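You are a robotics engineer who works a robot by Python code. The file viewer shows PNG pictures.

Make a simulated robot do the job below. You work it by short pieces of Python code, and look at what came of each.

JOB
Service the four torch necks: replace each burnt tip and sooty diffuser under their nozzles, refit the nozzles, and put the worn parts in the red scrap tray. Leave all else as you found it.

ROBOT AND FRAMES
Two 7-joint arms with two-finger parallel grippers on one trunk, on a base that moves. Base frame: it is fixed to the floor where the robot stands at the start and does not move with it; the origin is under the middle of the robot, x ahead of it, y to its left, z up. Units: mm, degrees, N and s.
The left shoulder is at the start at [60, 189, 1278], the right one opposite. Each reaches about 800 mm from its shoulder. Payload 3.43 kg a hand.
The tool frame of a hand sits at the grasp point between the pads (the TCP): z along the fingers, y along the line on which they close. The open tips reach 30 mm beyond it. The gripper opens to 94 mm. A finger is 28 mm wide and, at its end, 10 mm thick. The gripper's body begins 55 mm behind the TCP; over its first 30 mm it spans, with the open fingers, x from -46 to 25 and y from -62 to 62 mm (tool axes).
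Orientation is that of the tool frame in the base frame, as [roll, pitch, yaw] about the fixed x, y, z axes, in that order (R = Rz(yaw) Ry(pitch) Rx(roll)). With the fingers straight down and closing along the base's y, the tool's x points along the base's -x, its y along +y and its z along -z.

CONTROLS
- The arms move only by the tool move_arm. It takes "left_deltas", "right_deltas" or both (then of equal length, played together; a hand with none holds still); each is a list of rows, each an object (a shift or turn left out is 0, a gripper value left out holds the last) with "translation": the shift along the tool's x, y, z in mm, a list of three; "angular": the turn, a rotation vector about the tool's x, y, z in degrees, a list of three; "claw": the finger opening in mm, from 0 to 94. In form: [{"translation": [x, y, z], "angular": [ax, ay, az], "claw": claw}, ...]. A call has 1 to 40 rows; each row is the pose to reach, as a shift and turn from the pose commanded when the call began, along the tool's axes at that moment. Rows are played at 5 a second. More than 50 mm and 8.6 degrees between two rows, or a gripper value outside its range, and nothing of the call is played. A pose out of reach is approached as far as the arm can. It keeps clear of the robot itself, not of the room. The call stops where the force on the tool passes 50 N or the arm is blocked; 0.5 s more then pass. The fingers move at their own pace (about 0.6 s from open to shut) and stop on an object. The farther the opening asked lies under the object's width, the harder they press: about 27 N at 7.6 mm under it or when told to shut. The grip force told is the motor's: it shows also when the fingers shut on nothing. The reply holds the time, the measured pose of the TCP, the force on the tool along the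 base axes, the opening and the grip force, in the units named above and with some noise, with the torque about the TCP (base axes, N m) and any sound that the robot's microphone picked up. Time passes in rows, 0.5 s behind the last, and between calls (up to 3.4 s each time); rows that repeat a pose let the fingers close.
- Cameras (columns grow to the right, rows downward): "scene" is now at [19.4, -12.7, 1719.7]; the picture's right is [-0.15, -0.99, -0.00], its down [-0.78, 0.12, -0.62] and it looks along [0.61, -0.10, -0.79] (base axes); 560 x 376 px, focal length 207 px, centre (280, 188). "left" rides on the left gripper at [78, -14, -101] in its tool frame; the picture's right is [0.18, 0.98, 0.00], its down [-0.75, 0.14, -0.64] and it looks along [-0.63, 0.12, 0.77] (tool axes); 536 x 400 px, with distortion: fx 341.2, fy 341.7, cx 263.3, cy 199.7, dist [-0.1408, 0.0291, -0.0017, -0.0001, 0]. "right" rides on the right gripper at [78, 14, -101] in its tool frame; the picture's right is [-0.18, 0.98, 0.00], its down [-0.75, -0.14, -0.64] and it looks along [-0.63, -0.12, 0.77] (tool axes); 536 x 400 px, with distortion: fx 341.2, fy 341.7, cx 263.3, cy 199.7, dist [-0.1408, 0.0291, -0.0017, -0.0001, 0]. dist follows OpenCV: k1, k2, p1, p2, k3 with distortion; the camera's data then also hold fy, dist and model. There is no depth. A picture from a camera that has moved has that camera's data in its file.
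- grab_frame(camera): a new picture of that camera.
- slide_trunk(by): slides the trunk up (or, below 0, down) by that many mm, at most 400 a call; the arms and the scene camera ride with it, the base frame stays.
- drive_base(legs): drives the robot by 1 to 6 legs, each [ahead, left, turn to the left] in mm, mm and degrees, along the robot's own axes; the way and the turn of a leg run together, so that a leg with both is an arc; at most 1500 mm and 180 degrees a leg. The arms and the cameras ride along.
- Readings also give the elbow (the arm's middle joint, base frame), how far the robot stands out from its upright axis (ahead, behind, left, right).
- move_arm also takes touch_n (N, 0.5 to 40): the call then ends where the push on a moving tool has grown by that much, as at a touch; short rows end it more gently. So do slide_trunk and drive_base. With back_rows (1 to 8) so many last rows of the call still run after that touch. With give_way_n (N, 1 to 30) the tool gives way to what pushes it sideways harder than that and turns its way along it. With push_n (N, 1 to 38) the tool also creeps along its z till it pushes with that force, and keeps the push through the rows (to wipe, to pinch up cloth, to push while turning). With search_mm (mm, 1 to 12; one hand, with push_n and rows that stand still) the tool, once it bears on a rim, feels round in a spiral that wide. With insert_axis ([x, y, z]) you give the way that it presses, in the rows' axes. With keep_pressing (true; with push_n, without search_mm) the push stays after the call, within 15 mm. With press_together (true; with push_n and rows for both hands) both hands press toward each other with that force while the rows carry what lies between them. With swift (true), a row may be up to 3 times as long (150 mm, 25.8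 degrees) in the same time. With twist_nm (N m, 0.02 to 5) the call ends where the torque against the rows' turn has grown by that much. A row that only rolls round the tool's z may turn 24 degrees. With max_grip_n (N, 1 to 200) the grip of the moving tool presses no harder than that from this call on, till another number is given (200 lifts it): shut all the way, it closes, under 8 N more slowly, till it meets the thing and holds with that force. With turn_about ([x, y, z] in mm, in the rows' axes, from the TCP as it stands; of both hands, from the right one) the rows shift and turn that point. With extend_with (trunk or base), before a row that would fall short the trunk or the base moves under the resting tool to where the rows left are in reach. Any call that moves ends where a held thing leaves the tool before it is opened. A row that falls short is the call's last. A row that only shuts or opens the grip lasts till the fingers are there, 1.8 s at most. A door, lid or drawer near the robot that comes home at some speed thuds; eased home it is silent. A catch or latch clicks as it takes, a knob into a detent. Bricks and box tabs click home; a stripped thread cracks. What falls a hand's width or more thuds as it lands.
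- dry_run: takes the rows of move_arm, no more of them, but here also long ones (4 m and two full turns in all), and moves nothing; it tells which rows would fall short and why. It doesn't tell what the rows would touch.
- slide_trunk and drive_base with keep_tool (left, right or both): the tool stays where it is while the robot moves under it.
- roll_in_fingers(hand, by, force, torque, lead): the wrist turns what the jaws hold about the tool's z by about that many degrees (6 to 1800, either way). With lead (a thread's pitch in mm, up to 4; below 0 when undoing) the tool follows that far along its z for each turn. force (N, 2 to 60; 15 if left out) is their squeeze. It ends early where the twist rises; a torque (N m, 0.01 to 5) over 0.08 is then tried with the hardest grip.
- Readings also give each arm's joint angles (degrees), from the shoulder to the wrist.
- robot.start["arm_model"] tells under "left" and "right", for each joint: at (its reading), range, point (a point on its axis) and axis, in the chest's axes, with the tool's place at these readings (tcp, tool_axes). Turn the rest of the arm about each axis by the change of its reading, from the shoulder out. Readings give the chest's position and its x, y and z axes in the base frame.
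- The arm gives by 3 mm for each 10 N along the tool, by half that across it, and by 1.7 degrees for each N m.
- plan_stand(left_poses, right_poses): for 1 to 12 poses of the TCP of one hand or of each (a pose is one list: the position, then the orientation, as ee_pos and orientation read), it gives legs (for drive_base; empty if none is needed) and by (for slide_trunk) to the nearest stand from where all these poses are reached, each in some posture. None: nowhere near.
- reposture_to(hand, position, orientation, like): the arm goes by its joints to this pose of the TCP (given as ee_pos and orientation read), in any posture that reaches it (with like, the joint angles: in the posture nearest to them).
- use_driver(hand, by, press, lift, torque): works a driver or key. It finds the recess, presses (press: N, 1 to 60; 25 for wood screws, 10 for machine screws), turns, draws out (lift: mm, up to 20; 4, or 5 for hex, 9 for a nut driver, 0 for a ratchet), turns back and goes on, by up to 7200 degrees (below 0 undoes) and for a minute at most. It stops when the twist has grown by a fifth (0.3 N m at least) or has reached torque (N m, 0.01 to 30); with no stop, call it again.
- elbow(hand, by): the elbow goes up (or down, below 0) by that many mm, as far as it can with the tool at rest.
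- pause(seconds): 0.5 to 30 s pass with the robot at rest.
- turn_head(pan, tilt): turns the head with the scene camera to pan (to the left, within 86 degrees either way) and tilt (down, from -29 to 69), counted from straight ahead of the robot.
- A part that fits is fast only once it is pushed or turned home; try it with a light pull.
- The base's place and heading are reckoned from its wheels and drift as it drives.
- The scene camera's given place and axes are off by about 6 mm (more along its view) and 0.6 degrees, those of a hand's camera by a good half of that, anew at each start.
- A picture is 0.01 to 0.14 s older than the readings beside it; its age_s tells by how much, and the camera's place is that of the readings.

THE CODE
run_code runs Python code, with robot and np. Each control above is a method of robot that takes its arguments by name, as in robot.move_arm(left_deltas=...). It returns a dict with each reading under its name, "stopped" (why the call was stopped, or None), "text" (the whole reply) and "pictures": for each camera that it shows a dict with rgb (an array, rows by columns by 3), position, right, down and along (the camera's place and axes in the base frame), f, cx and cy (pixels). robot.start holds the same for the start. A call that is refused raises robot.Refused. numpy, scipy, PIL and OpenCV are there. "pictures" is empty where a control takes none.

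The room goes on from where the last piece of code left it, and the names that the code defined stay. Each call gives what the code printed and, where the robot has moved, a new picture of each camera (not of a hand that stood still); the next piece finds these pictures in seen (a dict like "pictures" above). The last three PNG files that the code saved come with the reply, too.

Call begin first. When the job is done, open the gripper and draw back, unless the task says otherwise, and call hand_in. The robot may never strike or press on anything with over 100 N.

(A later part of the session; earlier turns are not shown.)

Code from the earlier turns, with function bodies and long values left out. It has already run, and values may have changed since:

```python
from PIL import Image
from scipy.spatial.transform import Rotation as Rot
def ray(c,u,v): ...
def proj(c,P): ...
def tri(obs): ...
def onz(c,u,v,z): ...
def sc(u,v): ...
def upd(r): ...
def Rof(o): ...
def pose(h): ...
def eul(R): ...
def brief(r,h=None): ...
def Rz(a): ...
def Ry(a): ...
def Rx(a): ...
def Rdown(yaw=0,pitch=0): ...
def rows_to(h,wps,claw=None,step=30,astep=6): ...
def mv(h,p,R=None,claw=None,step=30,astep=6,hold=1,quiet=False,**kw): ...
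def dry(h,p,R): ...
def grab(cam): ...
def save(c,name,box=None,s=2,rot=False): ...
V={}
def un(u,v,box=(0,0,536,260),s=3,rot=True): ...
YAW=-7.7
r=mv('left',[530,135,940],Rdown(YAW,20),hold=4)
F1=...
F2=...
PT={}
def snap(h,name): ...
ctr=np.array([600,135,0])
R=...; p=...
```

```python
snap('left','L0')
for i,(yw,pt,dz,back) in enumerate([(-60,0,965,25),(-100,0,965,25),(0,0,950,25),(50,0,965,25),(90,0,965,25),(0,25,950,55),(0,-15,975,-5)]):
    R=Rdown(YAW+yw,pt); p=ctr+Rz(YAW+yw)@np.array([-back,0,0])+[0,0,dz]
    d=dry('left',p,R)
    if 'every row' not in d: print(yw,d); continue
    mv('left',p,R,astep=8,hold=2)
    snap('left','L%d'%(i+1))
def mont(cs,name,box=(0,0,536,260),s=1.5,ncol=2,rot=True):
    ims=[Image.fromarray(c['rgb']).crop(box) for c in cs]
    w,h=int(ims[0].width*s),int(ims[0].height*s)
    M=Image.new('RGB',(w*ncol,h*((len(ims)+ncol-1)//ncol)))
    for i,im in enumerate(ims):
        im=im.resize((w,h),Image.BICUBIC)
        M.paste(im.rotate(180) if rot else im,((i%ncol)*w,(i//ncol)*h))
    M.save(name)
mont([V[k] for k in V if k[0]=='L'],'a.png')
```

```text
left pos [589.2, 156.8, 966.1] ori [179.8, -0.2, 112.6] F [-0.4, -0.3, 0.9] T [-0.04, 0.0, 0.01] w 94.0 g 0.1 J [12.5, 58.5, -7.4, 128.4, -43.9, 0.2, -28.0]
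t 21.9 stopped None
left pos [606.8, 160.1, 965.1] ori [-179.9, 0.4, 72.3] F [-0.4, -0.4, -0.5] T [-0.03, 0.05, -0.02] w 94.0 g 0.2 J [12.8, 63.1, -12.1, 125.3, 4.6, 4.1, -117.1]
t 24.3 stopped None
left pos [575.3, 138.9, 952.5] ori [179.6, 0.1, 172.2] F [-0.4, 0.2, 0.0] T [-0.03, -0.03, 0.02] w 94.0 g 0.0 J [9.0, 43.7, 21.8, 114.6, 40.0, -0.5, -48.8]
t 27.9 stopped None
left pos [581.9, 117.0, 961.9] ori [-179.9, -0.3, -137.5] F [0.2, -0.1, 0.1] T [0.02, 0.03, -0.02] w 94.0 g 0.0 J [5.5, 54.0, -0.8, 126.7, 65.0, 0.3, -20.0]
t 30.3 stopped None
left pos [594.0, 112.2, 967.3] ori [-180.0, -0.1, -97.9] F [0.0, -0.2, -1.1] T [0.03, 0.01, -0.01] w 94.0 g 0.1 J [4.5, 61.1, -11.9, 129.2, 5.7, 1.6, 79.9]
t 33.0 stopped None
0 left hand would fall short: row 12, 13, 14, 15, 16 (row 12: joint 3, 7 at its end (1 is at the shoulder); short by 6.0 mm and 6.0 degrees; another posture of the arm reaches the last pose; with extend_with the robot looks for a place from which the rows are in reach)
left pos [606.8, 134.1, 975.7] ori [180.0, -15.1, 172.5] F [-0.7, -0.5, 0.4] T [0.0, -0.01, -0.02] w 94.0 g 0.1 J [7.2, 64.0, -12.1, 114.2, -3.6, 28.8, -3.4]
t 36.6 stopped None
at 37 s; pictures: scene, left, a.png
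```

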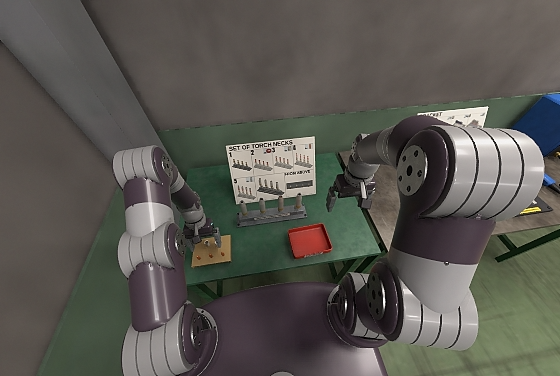

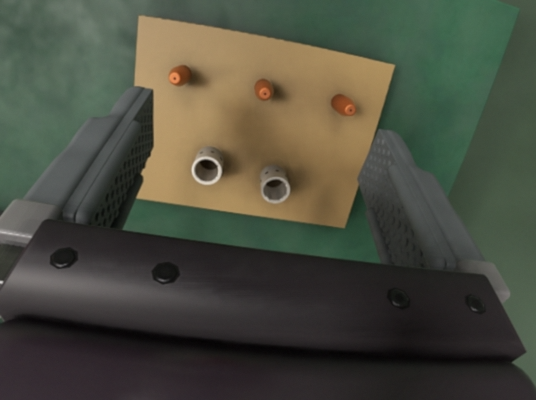

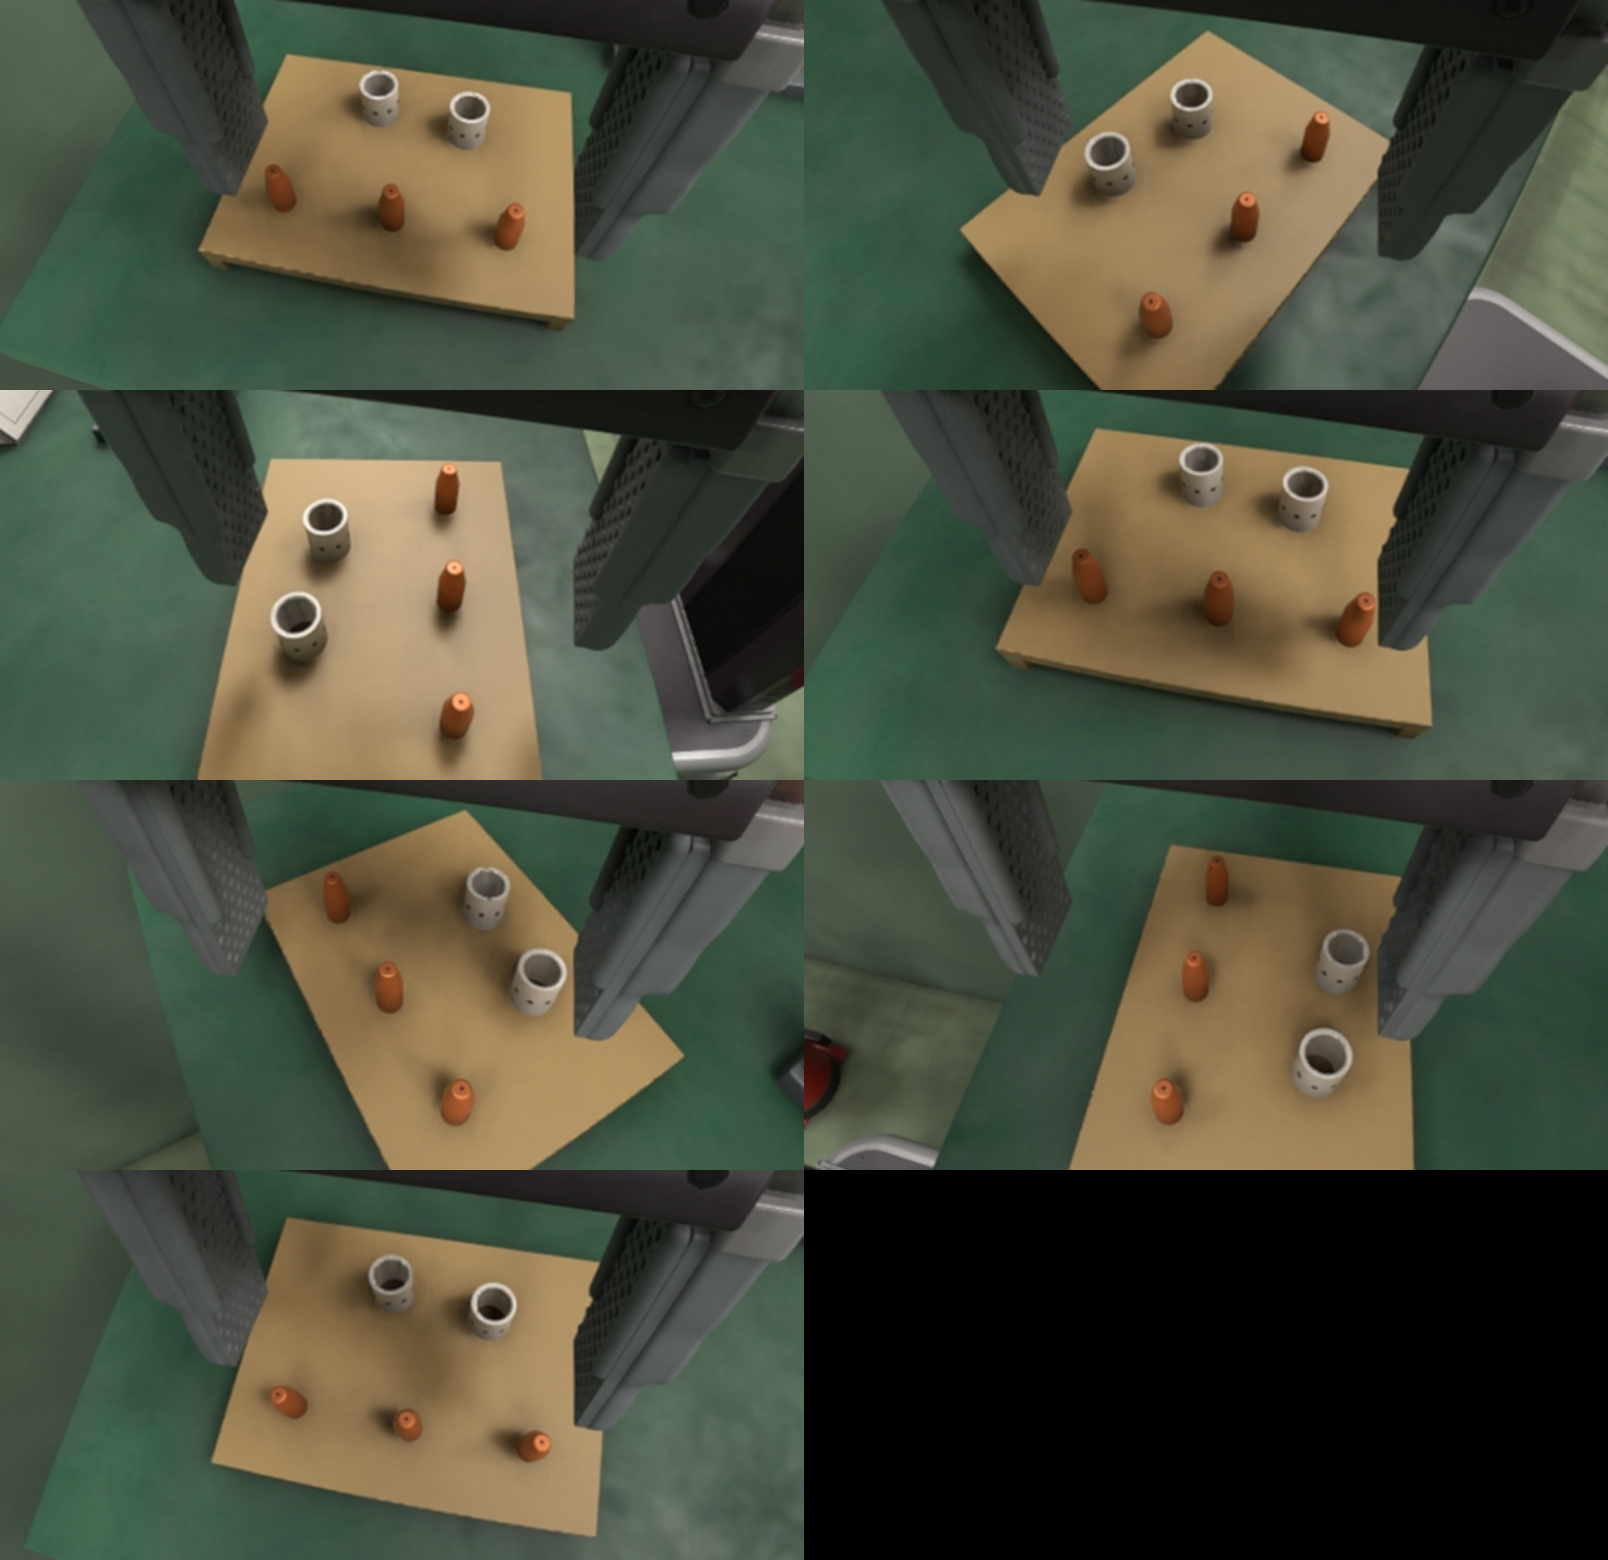

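```python
from scipy.optimize import least_squares
from scipy import ndimage as ndi
def unm(u,v,box=(0,0,536,260),s=1.5):
    w,h=int((box[2]-box[0])*s),int((box[3]-box[1])*s)
    return un(u%w,v%h,box,s)
OB={'L0':dict(tA=(273,171),tB=(391,191),tC=(516,211),dA=(379,84),dB=(469,106),cBL=(287,54),cBR=(571,93),cFL=(198,249),cFR=(574,319)),
'L1':dict(tA=(1151,301),tB=(1247,200),tC=(1321,117),dA=(1108,150),dB=(1191,95),cBL=(960,230),cBR=(1208,30)),
'L2':dict(tA=(461,702),tB=(455,568),tC=(449,470),dA=(296,612),dB=(325,516),cBR=(271,459),cFR=(501,462)),
'L3':dict(tA=(1081,556),tB=(1219,579),tC=(1366,601),dA=(1201,460),dB=(1305,483),cBL=(1096,429),cFL=(997,649),cFR=(1432,726)),
'L4':dict(tA=(332,878),tB=(388,968),tC=(462,1088),dA=(488,883),dB=(541,968),cBL=(466,809),cBR=(685,1055)),
'L5':dict(tA=(1218,861),tB=(1194,958),tC=(1163,1087),dA=(1345,947),dB=(1325,1050),cFL=(1170,845)),
'L7':dict(tA=(278,1395),tB=(406,1419),tC=(542,1442),dA=(390,1274),dB=(493,1303),cBL=(287,1217),cFL=(211,1462),cFR=(596,1537))}
def darkdot(c,u,v,rad=1.5):
    g=c['rgb'][...,0].astype(float); x0,y0=int(round(u))-8,int(round(v))-8
    if x0<0 or y0<0: return u,v
    pch=g[y0:y0+17,x0:x0+17]; L=ndi.gaussian_laplace(pch,1.0)
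    Z=ndi.zoom(L,161/17,order=3); yy,xx=np.mgrid[0:161,0:161]/10.
    m=(xx+x0-u)**2+(yy+y0-v)**2<rad**2
    i=np.argmax(np.where(m,Z,-1e9)); return xx.flat[i]+x0,yy.flat[i]+y0
OBS=[]
for k,d in OB.items():
    for n,(u,v) in d.items():
        uv=unm(u,v)
        if n[0]=='t': uv=darkdot(V[k],*uv)
        OBS.append((k,n,uv))
for k,F in (('b1',F1),('b2',F2)):
    for n,(u,v) in F.items():
        uv=un(u,v)
        if n[0]=='t': uv=darkdot(V[k],*uv)
        OBS.append((k,n,uv))
def corr(c,x):
    # x: shift (camera axes), rotation vector deg (camera axes)
    A=np.c_[c['right'],c['down'],c['along']]
    U,_,Vt=np.linalg.svd(A);A=U@Vt
    B=A@Rot.from_rotvec(x[3:6],degrees=True).as_matrix()
    d=dict(c); d['position']=np.array(c['position'])+A@x[:3]; d['right'],d['down'],d['along']=B.T
    return d
names=list(PT)
def res(x,OBS,names):
    P=x[6:].reshape(-1,3); out=[]
    cs={k:corr(V[k],x[:6]) for k in set(o[0] for o in OBS)}
    for k,n,uv in OBS: out+=list(proj(cs[k],P[names.index(n)])[0]-uv)
    return np.r_[out,x[:3]/3*0.4,x[3:6]/0.4*0.4]
x0=np.r_[np.zeros(6),np.concatenate([PT[n] for n in names])]
s=least_squares(res,x0,args=(OBS,names),loss='soft_l1',f_scale=0.7)
print(s.x[:6],np.sqrt(np.mean(s.fun**2)))
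print(np.sqrt(np.diag(np.linalg.inv(s.jac.T@s.jac)))[:9]*0.5)
for n,p in zip(names,s.x[6:].reshape(-1,3)): print(n,p); PT[n]=p
for k in OB: print(k,np.mean([s.fun[2*i:2*i+2] for i,o in enumerate(OBS) if o[0]==k],0), np.std([s.fun[2*i:2*i+2] for i,o in enumerate(OBS) if o[0]==k],0))
CX={'left':s.x[:6].copy(),'right':np.zeros(6)}
save(V['L5'],'a.png',box=(130,50,260,180),s=8,rot=True)
save(V['L7'],'b.png',box=(170,130,320,220),s=8,rot=True)
```

```text
[-0.66  4.72 -4.36 -0.38  0.19  0.08] 0.7934890820091407
[0.67 1.07 2.44 0.15 0.2  0.22 0.32 0.54 0.86]
tA [593.61 188.03 897.32]
tB [586.66 136.68 897.16]
tC [579.7   85.32 897.15]
dA [648.57 146.83 892.46]
dB [636.48 102.43 892.24]
cBL [689.56 206.06 869.4 ]
cBR [668.25  42.32 868.52]
cFL [566.61 222.62 869.93]
cFR [544.97  58.64 868.48]
L0 [ 0.32 -0.73] [0.17 0.36]
L1 [1.33 0.01] [0.3 0.3]
L2 [-1.48  0.34] [0.33 0.32]
L3 [-0.14  1.75] [0.58 0.55]
L4 [ 0.18 -0.83] [0.24 0.38]
L5 [-0.3 -0. ] [0.12 0.4 ]
L7 [ 0.41 -0.16] [0.28 0.37]
at 37 s; pictures: a.png, b.png
```

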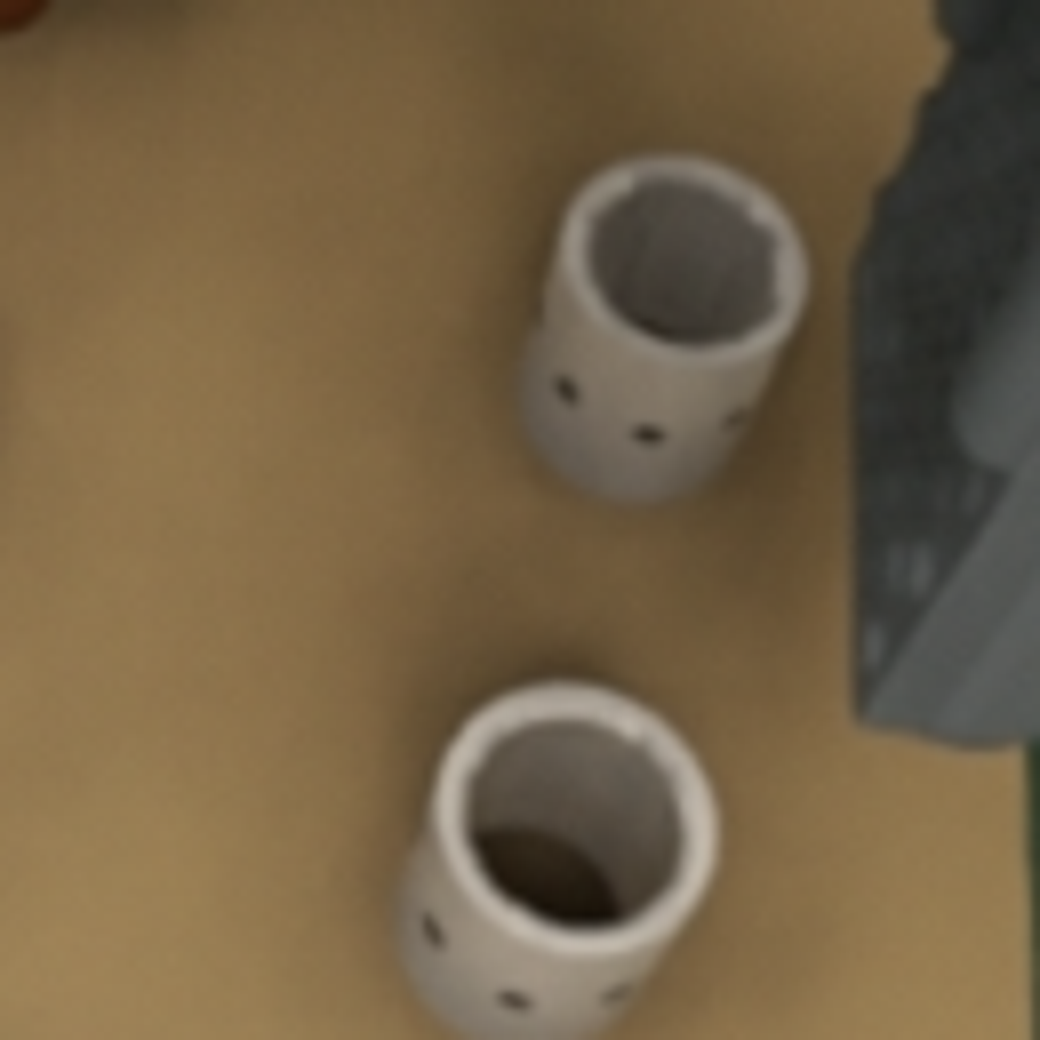

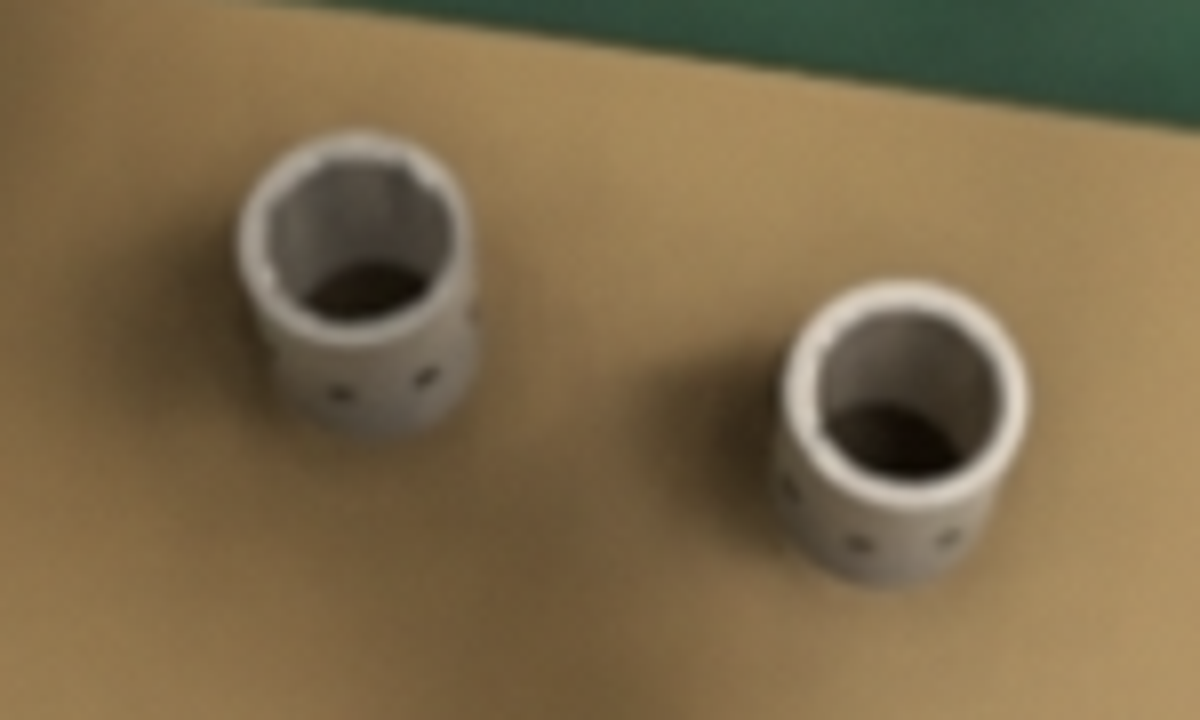

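```python
mv('left',[540,170,1100],Rdown(YAW,0),hold=1)
N={1:np.array([690,-45.5,1043]),2:np.array([679.4,-123.9,1043]),3:np.array([668.9,-202.1,1043]),4:np.array([658.4,-280.3,1043])}
ctr=(N[3]+N[4])/2*[1,1,0]
for i,(yw,pt,dz,back) in enumerate([(0,0,1150,45),(0,0,1105,20),(45,0,1120,25),(90,0,1120,25),(20,0,1120,25),(-45,0,1120,25),(-85,0,1120,25),(-30,-15,1130,0),(0,20,1110,55)]):
    R=Rdown(YAW+yw,pt); p=ctr+Rz(YAW+yw)@np.array([-back,0,0])+[0,0,dz]
    d=dry('right',p,R)
    if 'every row' not in d: print(yw,d); continue
    mv('right',p,R,astep=8,hold=2)
    snap('right','R%d'%(i))
mont([V[k] for k in V if k[0]=='R'],'a.png')
```

```text
left pos [537.7, 170.4, 1100.1] ori [179.9, 0.1, 172.4] F [-0.2, -0.6, -0.4] T [0.02, 0.04, 0.01] w 94.0 g 0.2 J [15.9, 30.9, -10.3, 145.6, -0.1, 13.5, -15.5]
t 38.8 stopped None
right pos [619.8, -235.5, 1149.5] ori [-179.9, -0.2, 172.4] F [0.3, -0.1, 0.3] T [0.01, 0.0, 0.01] w 94.4 g 0.1 J [-8.7, 18.8, 27.4, 90.0, -0.2, 44.0, 8.5]
t 40.9 stopped None
right pos [645.1, -239.3, 1105.5] ori [-179.7, 0.1, 172.3] F [-0.6, 0.4, 1.2] T [0.0, 0.0, 0.05] w 94.4 g 0.0 J [-8.4, 27.1, 28.0, 84.0, -0.5, 40.6, 8.4]
t 43.1 stopped None
right pos [641.9, -257.1, 1120.9] ori [-179.9, 0.5, -142.5] F [-0.4, -0.4, 0.0] T [0.02, -0.02, -0.01] w 94.4 g 0.1 J [-5.8, 24.9, 27.7, 85.3, 0.4, 41.6, -40.0]
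t 45.2 stopped None
right pos [660.0, -265.7, 1118.5] ori [179.5, -0.2, -97.6] F [-0.2, -0.2, -0.2] T [-0.01, -0.04, 0.04] w 94.4 g 0.0 J [-4.9, 29.4, 25.5, 80.1, -0.2, 45.4, -85.3]
t 47.4 stopped None
right pos [640.0, -246.4, 1120.3] ori [179.9, 0.0, -167.6] F [-0.3, 0.2, -0.7] T [0.01, -0.03, -0.02] w 94.4 g 0.1 J [-7.3, 24.5, 27.8, 85.6, 0.2, 41.9, -13.2]
t 50.3 stopped None
right pos [646.3, -222.2, 1120.2] ori [179.8, 0.0, 127.0] F [-0.2, 0.0, -0.4] T [0.02, -0.01, 0.0] w 94.4 g 0.1 J [-10.5, 26.1, 27.1, 83.9, 0.3, 42.6, 55.4]
t 53.2 stopped None
right pos [665.7, -215.0, 1121.0] ori [180.0, 0.2, 87.6] F [-0.4, -0.6, -0.1] T [0.0, -0.03, 0.0] w 94.4 g 0.0 J [-11.5, 30.0, 25.1, 79.3, -0.3, 45.5, 96.2]
t 55.3 stopped None
-30 right hand would fall short: row 8, 9, 10 (row 8: joint 6 at its end (1 is at the shoulder); short by 3.0 mm and 5.0 degrees; the last pose is in reach with the trunk moved by 100.0 mm; with extend_with the robot looks for a place from which the rows are in reach)
right pos [608.8, -234.8, 1109.7] ori [179.9, 20.0, 171.9] F [-0.2, 0.6, 0.1] T [0.01, -0.01, 0.01] w 94.4 g 0.0 J [-11.0, 10.3, 36.8, 106.1, -27.8, 7.9, 37.9]
t 58.7 stopped None
at 59 s; pictures: scene, right, left, a.png
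```

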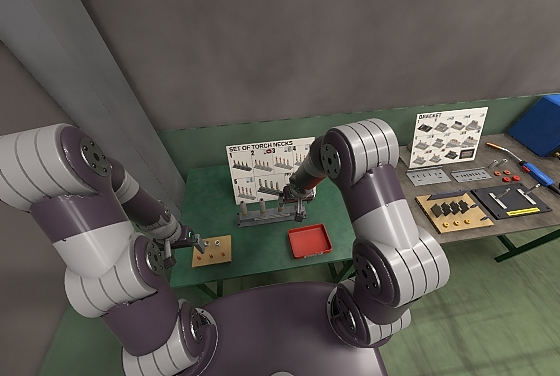

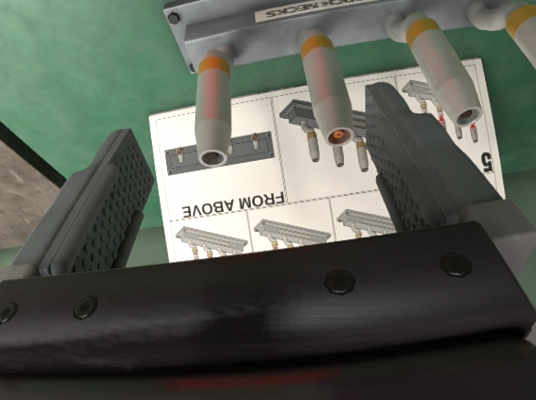

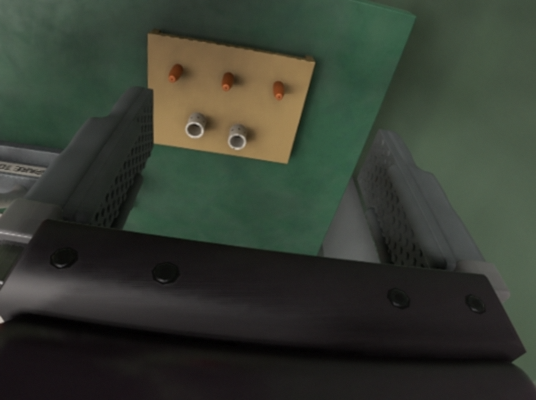

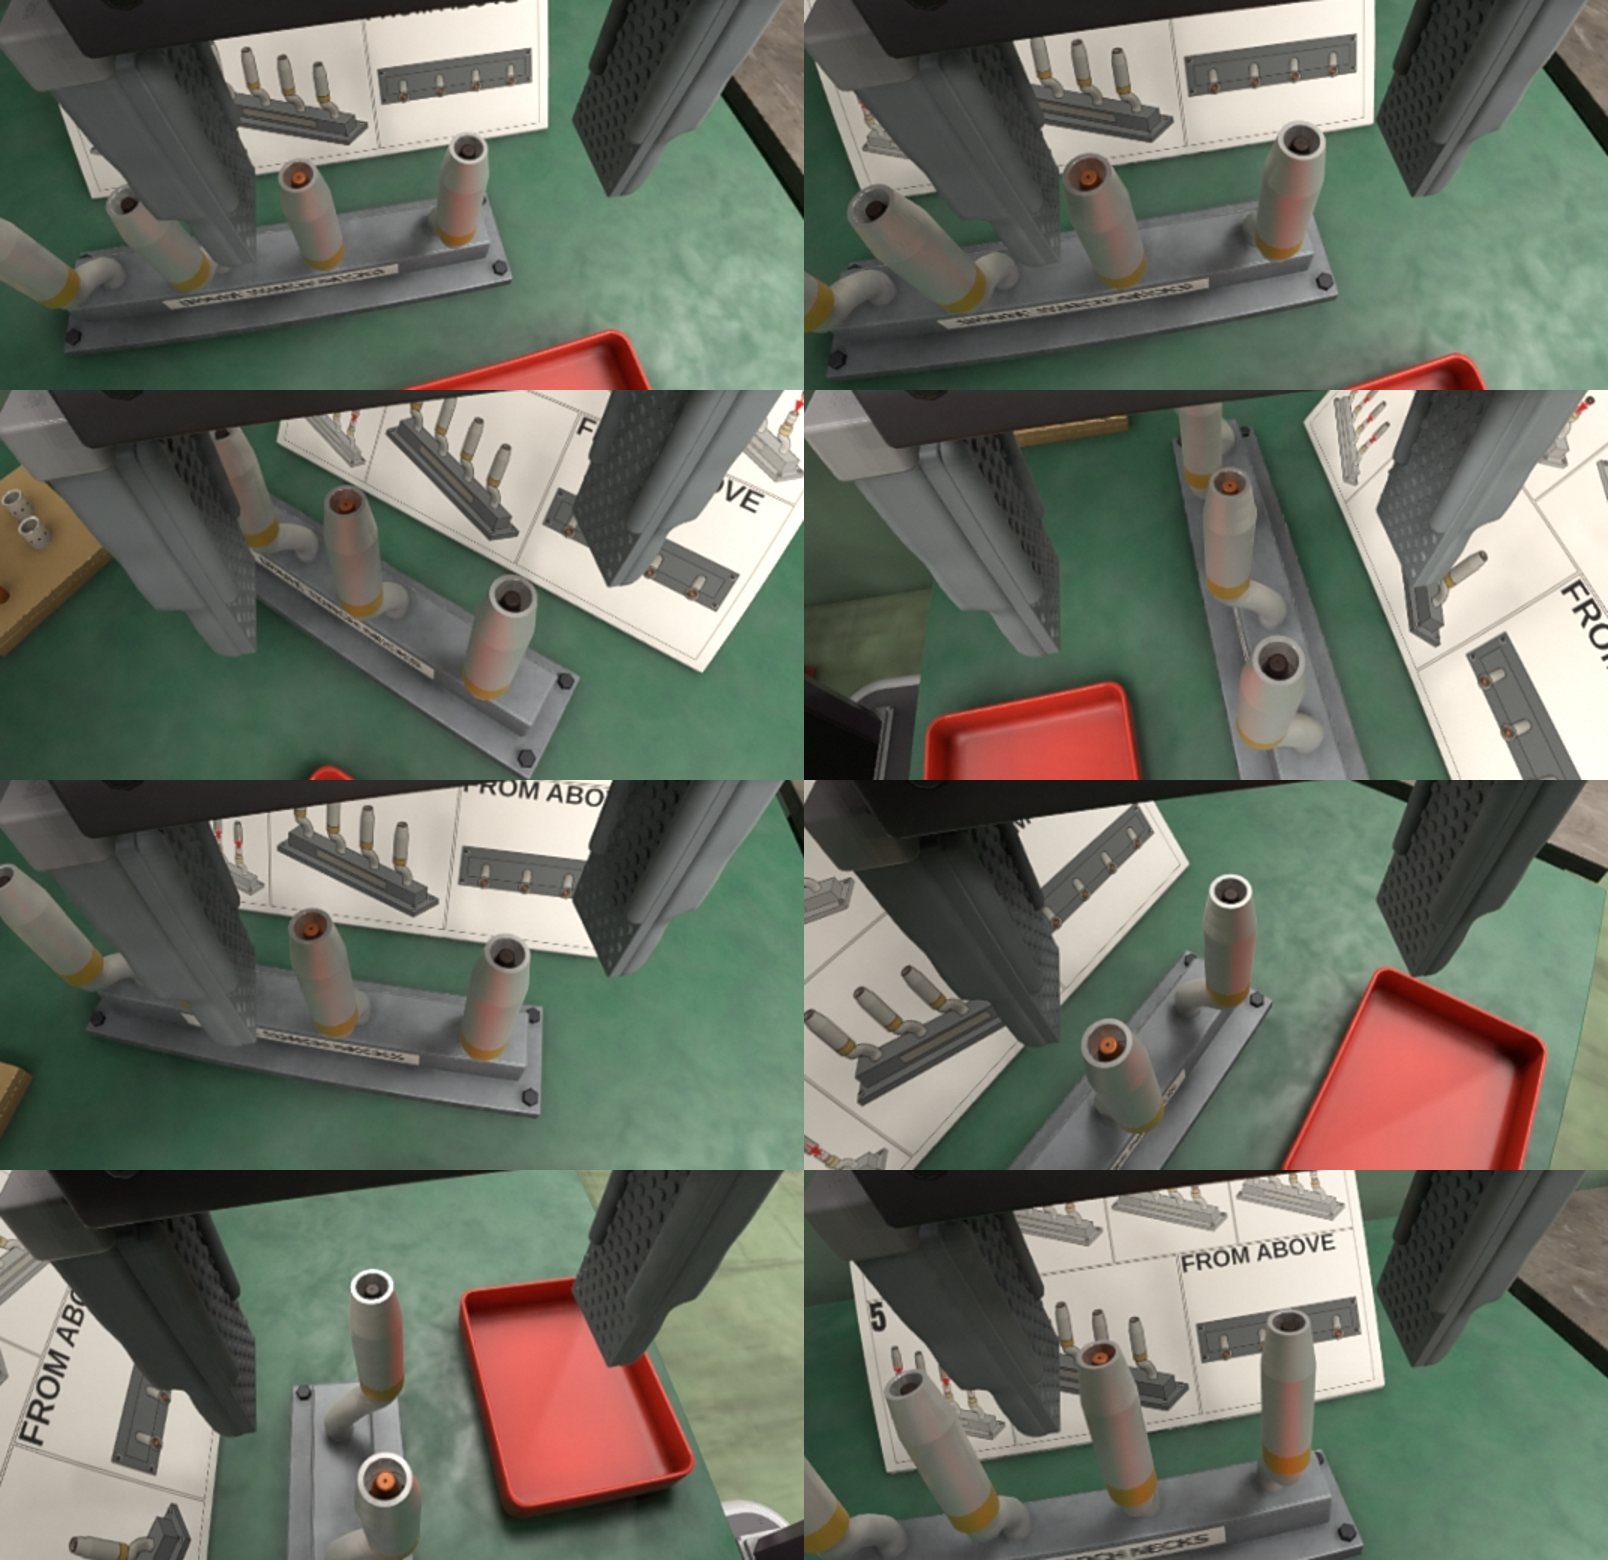

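```python
OBR={'R0':dict(n3=(298,174),n4=(469,148),t3=(300,177),bFR=(500,267),bFL=(73,337),sBR=(547,129)),
'R1':dict(n2=(871,204),n3=(1087,172),n4=(1301,140),t3=(1088,177),bFR=(1325,281),bFL=(837,359),sBR=(1373,124)),
'R2':dict(n3=(344,501),n4=(513,595),t3=(345,504),bFR=(526,758),bBR=(566,680),sBR=(699,672)),
'R3':dict(n3=(1230,483),n4=(1278,660),t3=(1230,486)),
'R4':dict(n3=(310,924),n4=(507,952),t3=(311,928),bFR=(530,1097),bBR=(533,1015),bFL=(97,1019)),
'R5':dict(n3=(1107,1041),n4=(1230,891),t3=(1108,1044),bFR=(1257,998),bBR=(1190,959),sBR=(1188,864)),
'R6':dict(n3=(385,1477),n4=(372,1286),t3=(385,1480),bBR=(303,1391)),
'R8':dict(n2=(907,1385),n3=(1099,1354),n4=(1289,1323),t3=(1100,1358),bFR=(1347,1532),sBR=(1383,1386))}
OBS2=[]
for k,d in OBR.items():
    for n,(u,v) in d.items():
        uv=unm(u,v)
        if n[0]=='t': uv=darkdot(V[k],*uv)
        OBS2.append((k,n,uv))
names2=sorted(set(o[1] for o in OBS2))
P0={n:tri([(V[k],*uv) for k,m,uv in OBS2 if m==n])[0] for n in names2}
x0=np.r_[np.zeros(6),np.concatenate([P0[n] for n in names2])]
s=least_squares(res,x0,args=(OBS2,names2),loss='soft_l1',f_scale=0.7)
print(s.x[:6],np.sqrt(np.mean(s.fun**2)))
print(np.sqrt(np.diag(np.linalg.inv(s.jac.T@s.jac)))[:9]*0.5)
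for n,p in zip(names2,s.x[6:].reshape(-1,3)): print(n,p,P0[n]); PT[n]=p
for k in OBR: print(k,np.mean([s.fun[2*i:2*i+2] for i,o in enumerate(OBS2) if o[0]==k],0), np.std([s.fun[2*i:2*i+2] for i,o in enumerate(OBS2) if o[0]==k],0))
CX['right']=s.x[:6].copy()
for i in range(4):
    r=robot.pause(seconds=0.5); print(r['right_ee_pos'],r['right_orientation'],r['left_ee_pos'],r['left_orientation'],r['chest position'])
```

```text
[4.94 4.05 2.83 0.33 0.3  0.1 ] 0.8201505390942487
[0.63 1.04 3.56 0.17 0.2  0.23 1.36 1.8  4.06]
bBR [ 731.77 -333.57  849.42] [ 730.28 -339.8   841.39]
bFL [706.72   6.89 863.2 ] [706.92   6.49 852.9 ]
bFR [ 667.26 -324.13  853.76] [ 665.09 -331.82  846.83]
n2 [ 696.44 -111.8  1039.88] [ 691.94 -116.89 1037.59]
n3 [ 684.66 -197.27 1041.01] [ 684.58 -199.91 1034.4 ]
n4 [ 673.8  -279.94 1040.62] [ 672.62 -285.72 1035.09]
sBR [ 783.58 -428.95  842.61] [ 783.26 -438.79  836.68]
t3 [ 684.69 -196.88 1038.63] [ 684.66 -199.61 1031.8 ]
R0 [ 0.32 -0.28] [0.41 0.31]
R1 [-1.4   0.44] [1.19 0.38]
R2 [-0.55  0.31] [0.5  0.19]
R3 [ 0.02 -0.46] [0.06 0.32]
R4 [ 0.48 -0.55] [0.29 0.53]
R5 [0.09 0.14] [0.63 0.16]
R6 [-0.5   0.04] [0.24 0.13]
R8 [ 1.17 -0.1 ] [1.33 0.26]
[608.6, -234.9, 1109.6] [179.9, 20.0, 171.8] [537.7, 170.6, 1099.7] [179.9, 0.1, 172.4] [185.4, -45.5, 1290.8]
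[608.6, -234.9, 1109.6] [179.9, 20.0, 171.8] [537.7, 170.6, 1099.7] [179.9, 0.1, 172.4] [185.4, -45.5, 1290.8]
[608.6, -234.9, 1109.6] [179.9, 20.0, 171.8] [537.7, 170.6, 1099.7] [179.9, 0.1, 172.4] [185.4, -45.5, 1290.8]
[608.6, -234.9, 1109.6] [179.9, 20.0, 171.8] [537.7, 170.7, 1099.7] [179.9, 0.1, 172.4] [185.4, -45.5, 1290.8]
at 61 s; pictures: scene
```

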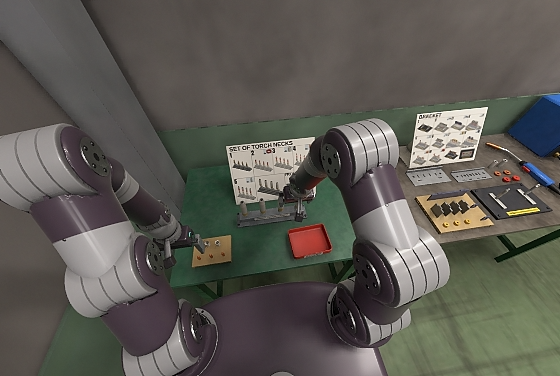

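```python
mv('right',[520,-300,1150],Rdown(YAW,0),hold=1)
mv('left',[560,150,1130],Rdown(YAW,0),hold=1)
def claw(h,w,n=4,**kw):
    r=upd(robot.move_arm(**{h+'_deltas':[{'claw':float(w)}]*n},**kw)); return r
FG={}
for w in (94,64,34,10):
    r=upd(robot.move_arm(left_deltas=[{'claw':w}]*4,right_deltas=[{'claw':w}]*4))
    for h in ('left','right'):
        c=dict(grab(h)); c['w']=r[h+'_width']; c['tp']=np.array(r[h+'_ee_pos']); c['tR']=Rof(r[h+'_orientation']); FG[h,w]=c
    print(w,r['left_width'],r['right_width'])
r=upd(robot.move_arm(left_deltas=[{'claw':94}]*2,right_deltas=[{'claw':94}]*2))
def gam(c,g=0.6):
    d=dict(c); d['rgb']=(255*(c['rgb']/255.)**g).astype(np.uint8); return d
mont([gam(FG['left',w]) for w in (94,64,34,10)],'a.png',box=(80,60,440,270),s=2.5)
mont([gam(FG['right',w]) for w in (94,64,34,10)],'b.png',box=(80,60,440,270),s=2.5)
```

```text
right pos [520.8, -299.1, 1150.1] ori [-180.0, 0.1, 172.8] F [0.4, -0.4, -0.2] T [-0.02, 0.0, -0.02] w 94.4 g 0.0 J [2.8, 11.8, 16.4, 121.0, 0.1, 30.7, -3.7]
t 62.7 stopped None
left pos [559.2, 147.1, 1130.5] ori [179.9, 0.1, 172.4] F [0.5, -0.7, -0.2] T [-0.01, -0.01, -0.03] w 94.0 g 0.0 J [11.0, 28.2, -13.1, 141.7, -0.2, 23.0, -10.5]
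t 63.8 stopped None
94 94.0 94.4
64 64.0 64.2
34 34.0 34.2
10 10.0 10.3
at 69 s; pictures: scene, right, left, a.png, b.png
```

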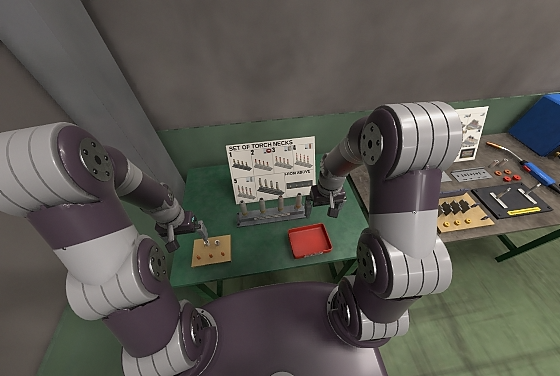

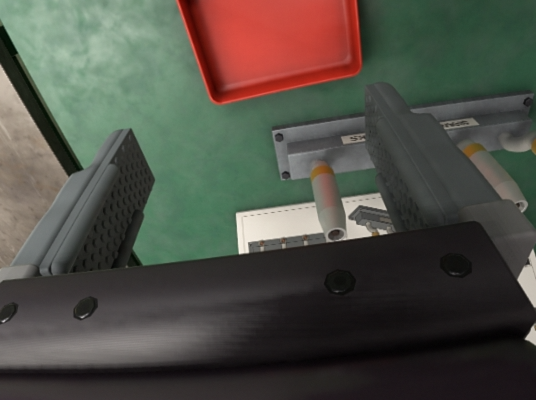

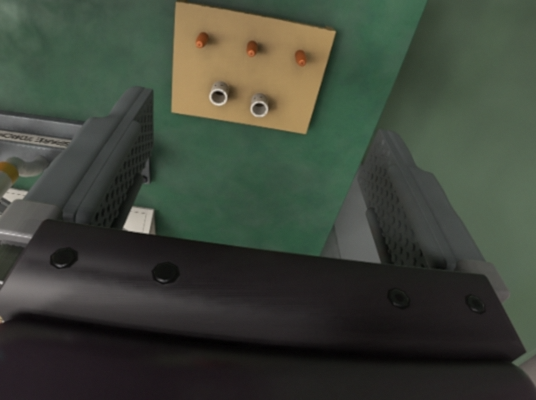

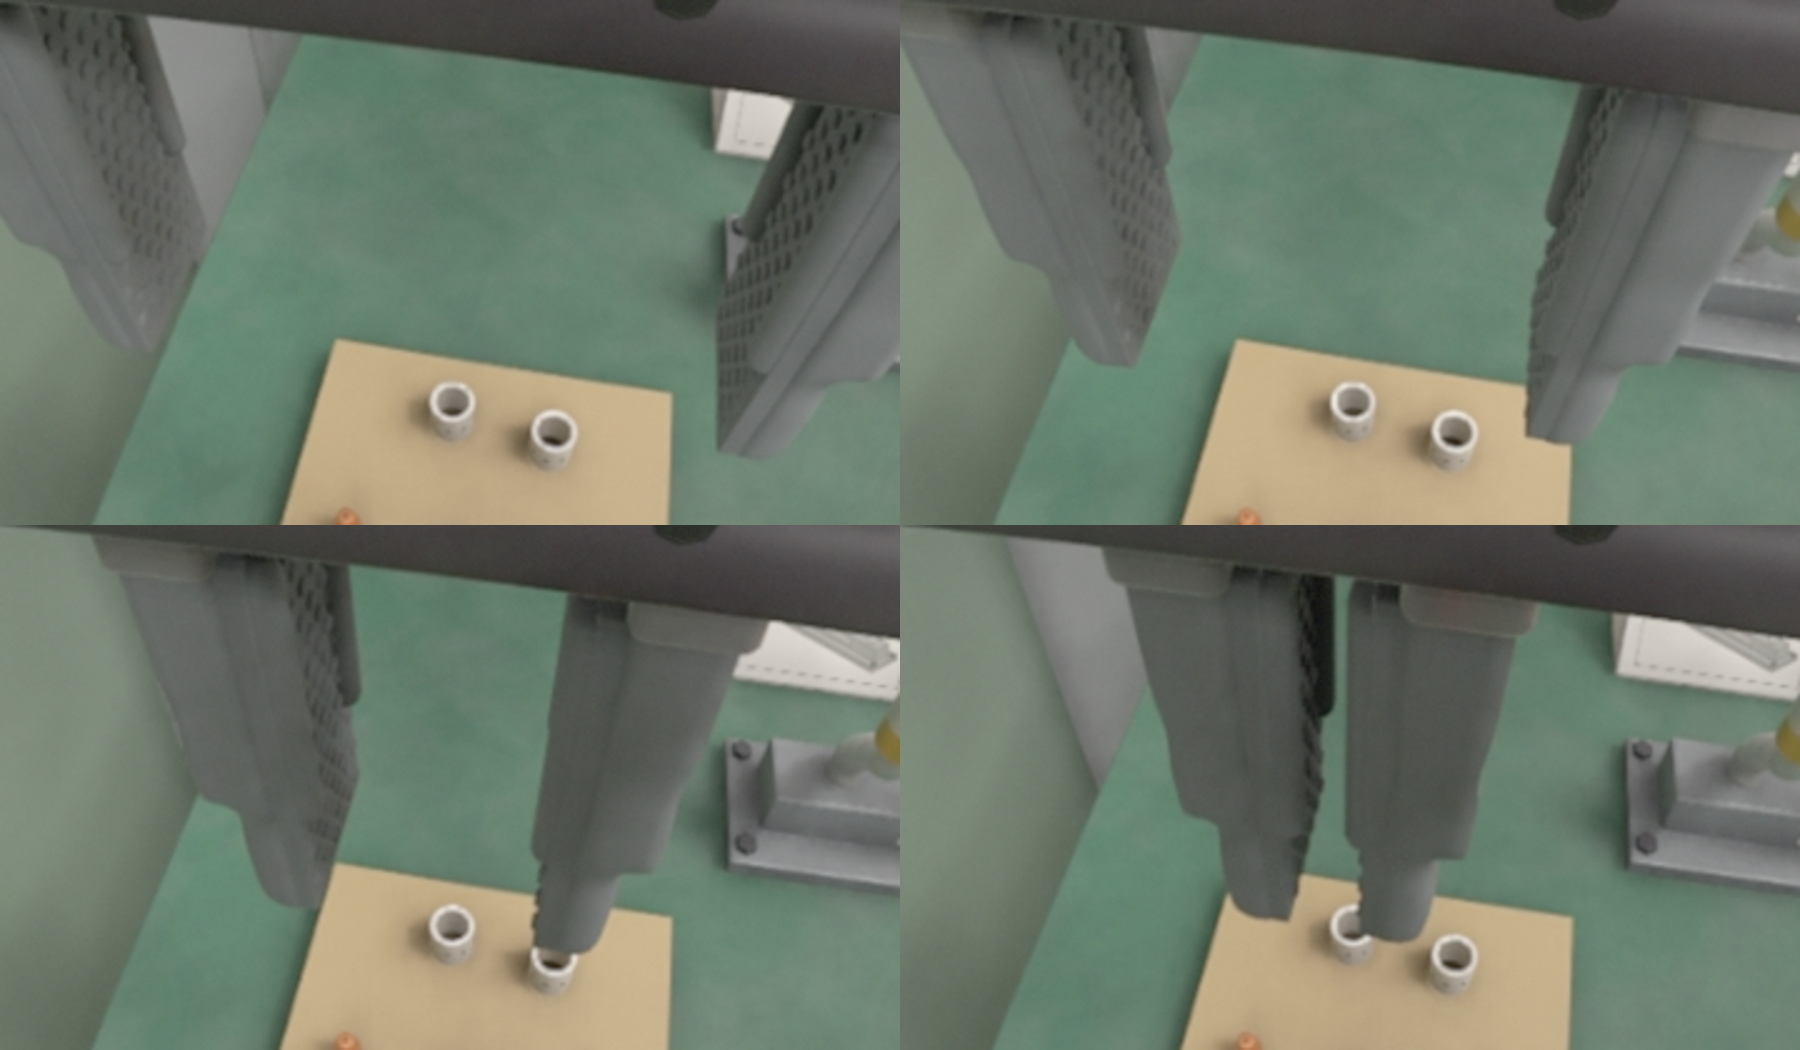

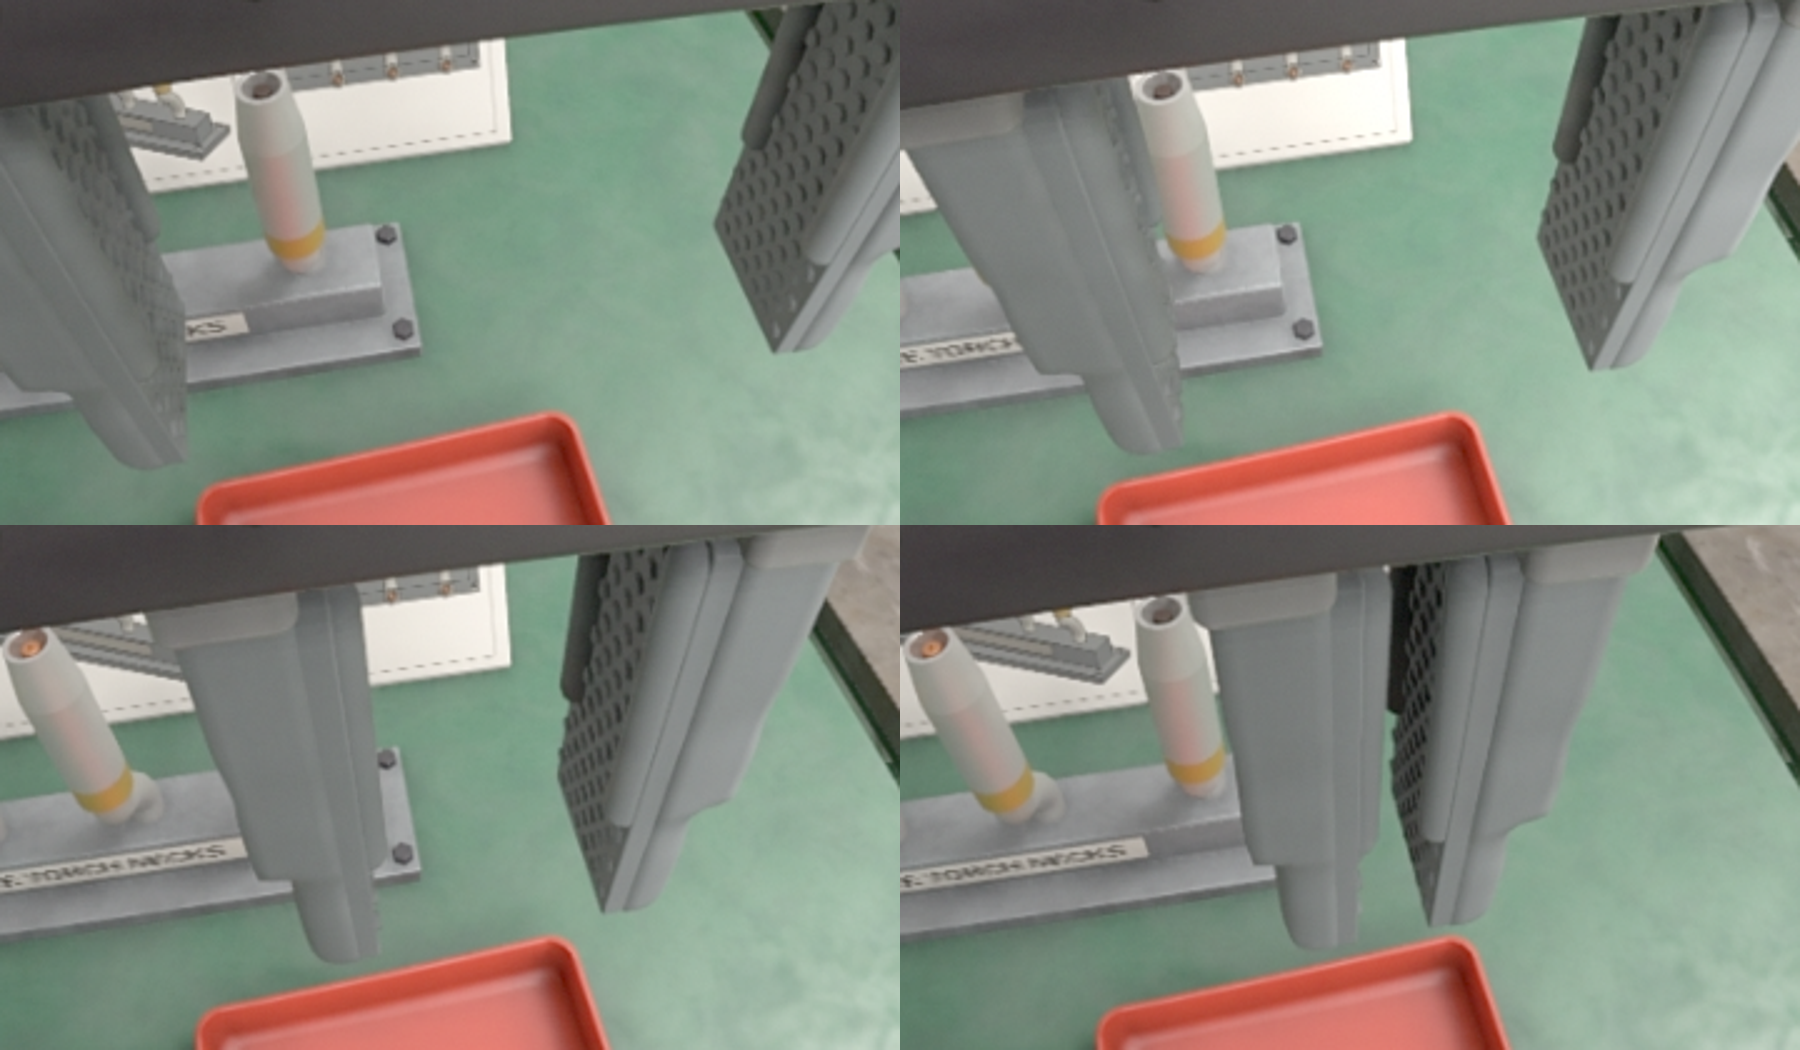

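```python
bx=(80,60,440,270)
# (w, side sign in tool y, near(+1)/far(-1), u, v) ; in the turned pictures the left finger is tool +y
FO={'left':[(94,1,1,153,351),(94,-1,1,720,452),(64,1,1,1135,367),(64,-1,1,1526,436),(34,1,1,319,908),(34,-1,1,534,945),(10,1,1,1290,920),(10,-1,1,1361,934),(64,1,-1,1181,241),(34,1,-1,359,775),(94,1,-1,207,229)],
'right':[(94,1,1,184,462),(94,-1,1,775,354),(64,1,1,1182,448),(64,-1,1,1591,371),(34,1,1,379,956),(34,-1,1,604,913),(10,1,1,1356,942),(10,-1,1,1431,927),(94,-1,-1,714,225),(64,-1,-1,1537,238),(34,-1,-1,558,775)]}
def toolpt(c,p): return c['tp']+c['tR']@np.array(p,float)
def fres(h,x,xn,zt,d):
    out=[]
    for w,sg,nf,u,v in FO[h]:
        c=FG[h,w]; out+=list(proj(corr(c,x),toolpt(c,[nf*xn,sg*(w/2+d),zt]))[0]-unm(u,v,bx,2.5))
    return np.array(out)
for h in FO:
    s=least_squares(lambda x:np.r_[fres(h,x[:6],*x[6:]),x[:3]/3*.4,x[3:6]/.4*.4,(x[6]-14)/2*.4,(x[7]-30)/.5*.4,x[8]*.4],np.r_[np.zeros(6),14,30,0])
    print(h,s.x,np.sqrt(np.mean(s.fun**2)),CX[h])
def fitall(h,OBS,names):
    ks=sorted(set(o[0] for o in OBS)); nk=len(ks)
    def f(x):
        P=x[9+6*nk:].reshape(-1,3); E=x[9:9+6*nk].reshape(-1,6); out=[]
        cs={k:corr(V[k],x[:6]+E[i]) for i,k in enumerate(ks)}
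        for k,n,uv in OBS: out+=list(proj(cs[k],P[names.index(n)])[0]-uv)
        return np.r_[out,fres(h,x[:6],*x[6:9]),x[:3]/3*.4,x[3:6]/.4*.4,(x[6]-14)/2*.4,(x[7]-30)/.5*.4,x[8]*.4,(E/[.7,.7,.7,.2,.2,.2]*.4).ravel()]
    x0=np.r_[CX[h],14,30,0,np.zeros(6*nk),np.concatenate([PT[n] for n in names])]
    s=least_squares(f,x0,loss='soft_l1',f_scale=1.0)
    print(h,s.x[:9],np.sqrt(np.mean(s.fun[:2*len(OBS)]**2)))
    for k,e in zip(ks,s.x[9:9+6*nk].reshape(-1,6)): print(k,e)
    for n,p in zip(names,s.x[9+6*nk:].reshape(-1,3)): print(n,p); PT[n]=p
    return s.x[:6]
CX['left']=fitall('left',OBS,names)
CX['right']=fitall('right',OBS2,names2)
```

```text
left [-0.05  3.4   2.04 -0.09  0.02 -0.2  13.41 30.02  0.96] 0.4261452620276813 [-0.66  4.72 -4.36 -0.38  0.19  0.08]
right [ 6.8   1.16 11.12 -0.32 -0.66  0.2  13.57 29.79  1.09] 0.690175117029382 [4.94 4.05 2.83 0.33 0.3  0.1 ]
left [-0.63  2.27  1.87 -0.54  0.22 -0.14 13.45 29.95  0.95] 0.19884208308621806
L0 [ 0.23 -0.4   0.28  0.01  0.04 -0.09]
L1 [ 0.1   0.19 -0.03  0.04  0.15  0.1 ]
L2 [-0.62 -0.02 -0.14 -0.11 -0.15 -0.06]
L3 [-0.23  0.45  0.58 -0.2  -0.01  0.08]
L4 [-0.14 -0.24 -0.37  0.06  0.07 -0.04]
L5 [-0.12 -0.09  0.12 -0.01 -0.07  0.14]
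L7 [ 0.19 -0.07  0.71  0.06  0.01  0.02]
b1 [-0.18  0.42 -0.9  -0.05  0.   -0.02]
b2 [ 0.2   0.06 -0.18 -0.02 -0.06 -0.08]
tA [593.47 186.66 895.84]
tB [586.94 136.61 895.66]
tC [580.34  86.57 895.7 ]
dA [647.12 146.67 891.14]
dB [635.56 103.35 891.08]
cBL [687.45 204.73 868.41]
cBR [666.18  44.89 868.45]
cFL [567.28 220.36 868.58]
cFR [546.36  60.63 868.24]
right [ 5.39  1.6  10.9  -0.16 -0.13  0.3  13.61 29.91  1.11] 0.2028769738575146
R0 [ 0.73 -0.2  -0.01  0.08  0.1  -0.06]
R1 [-1.33  0.22  1.07 -0.01  0.17 -0.07]
R2 [ 0.13  0.08 -0.03  0.04 -0.03  0.07]
R3 [ 0.43 -0.37 -0.46  0.08  0.15 -0.01]
R4 [ 0.51 -0.62 -0.13  0.05  0.06 -0.03]
R5 [ 0.82  0.52 -0.27  0.02 -0.05  0.18]
R6 [-0.01  0.27  0.29 -0.1   0.07  0.07]
R8 [ 0.62  0.14 -0.27 -0.11  0.13 -0.09]
bBR [ 726.16 -329.    867.08]
bFL [710.71  -0.64 863.38]
bFR [ 666.45 -320.27  868.62]
n2 [ 695.27 -120.09 1041.29]
n3 [ 683.58 -199.85 1043.14]
n4 [ 672.75 -278.73 1042.85]
sBR [ 775.18 -419.48  860.03]
t3 [ 683.7  -199.56 1040.68]
at 69 s; pictures: none, as the robot has not moved
```

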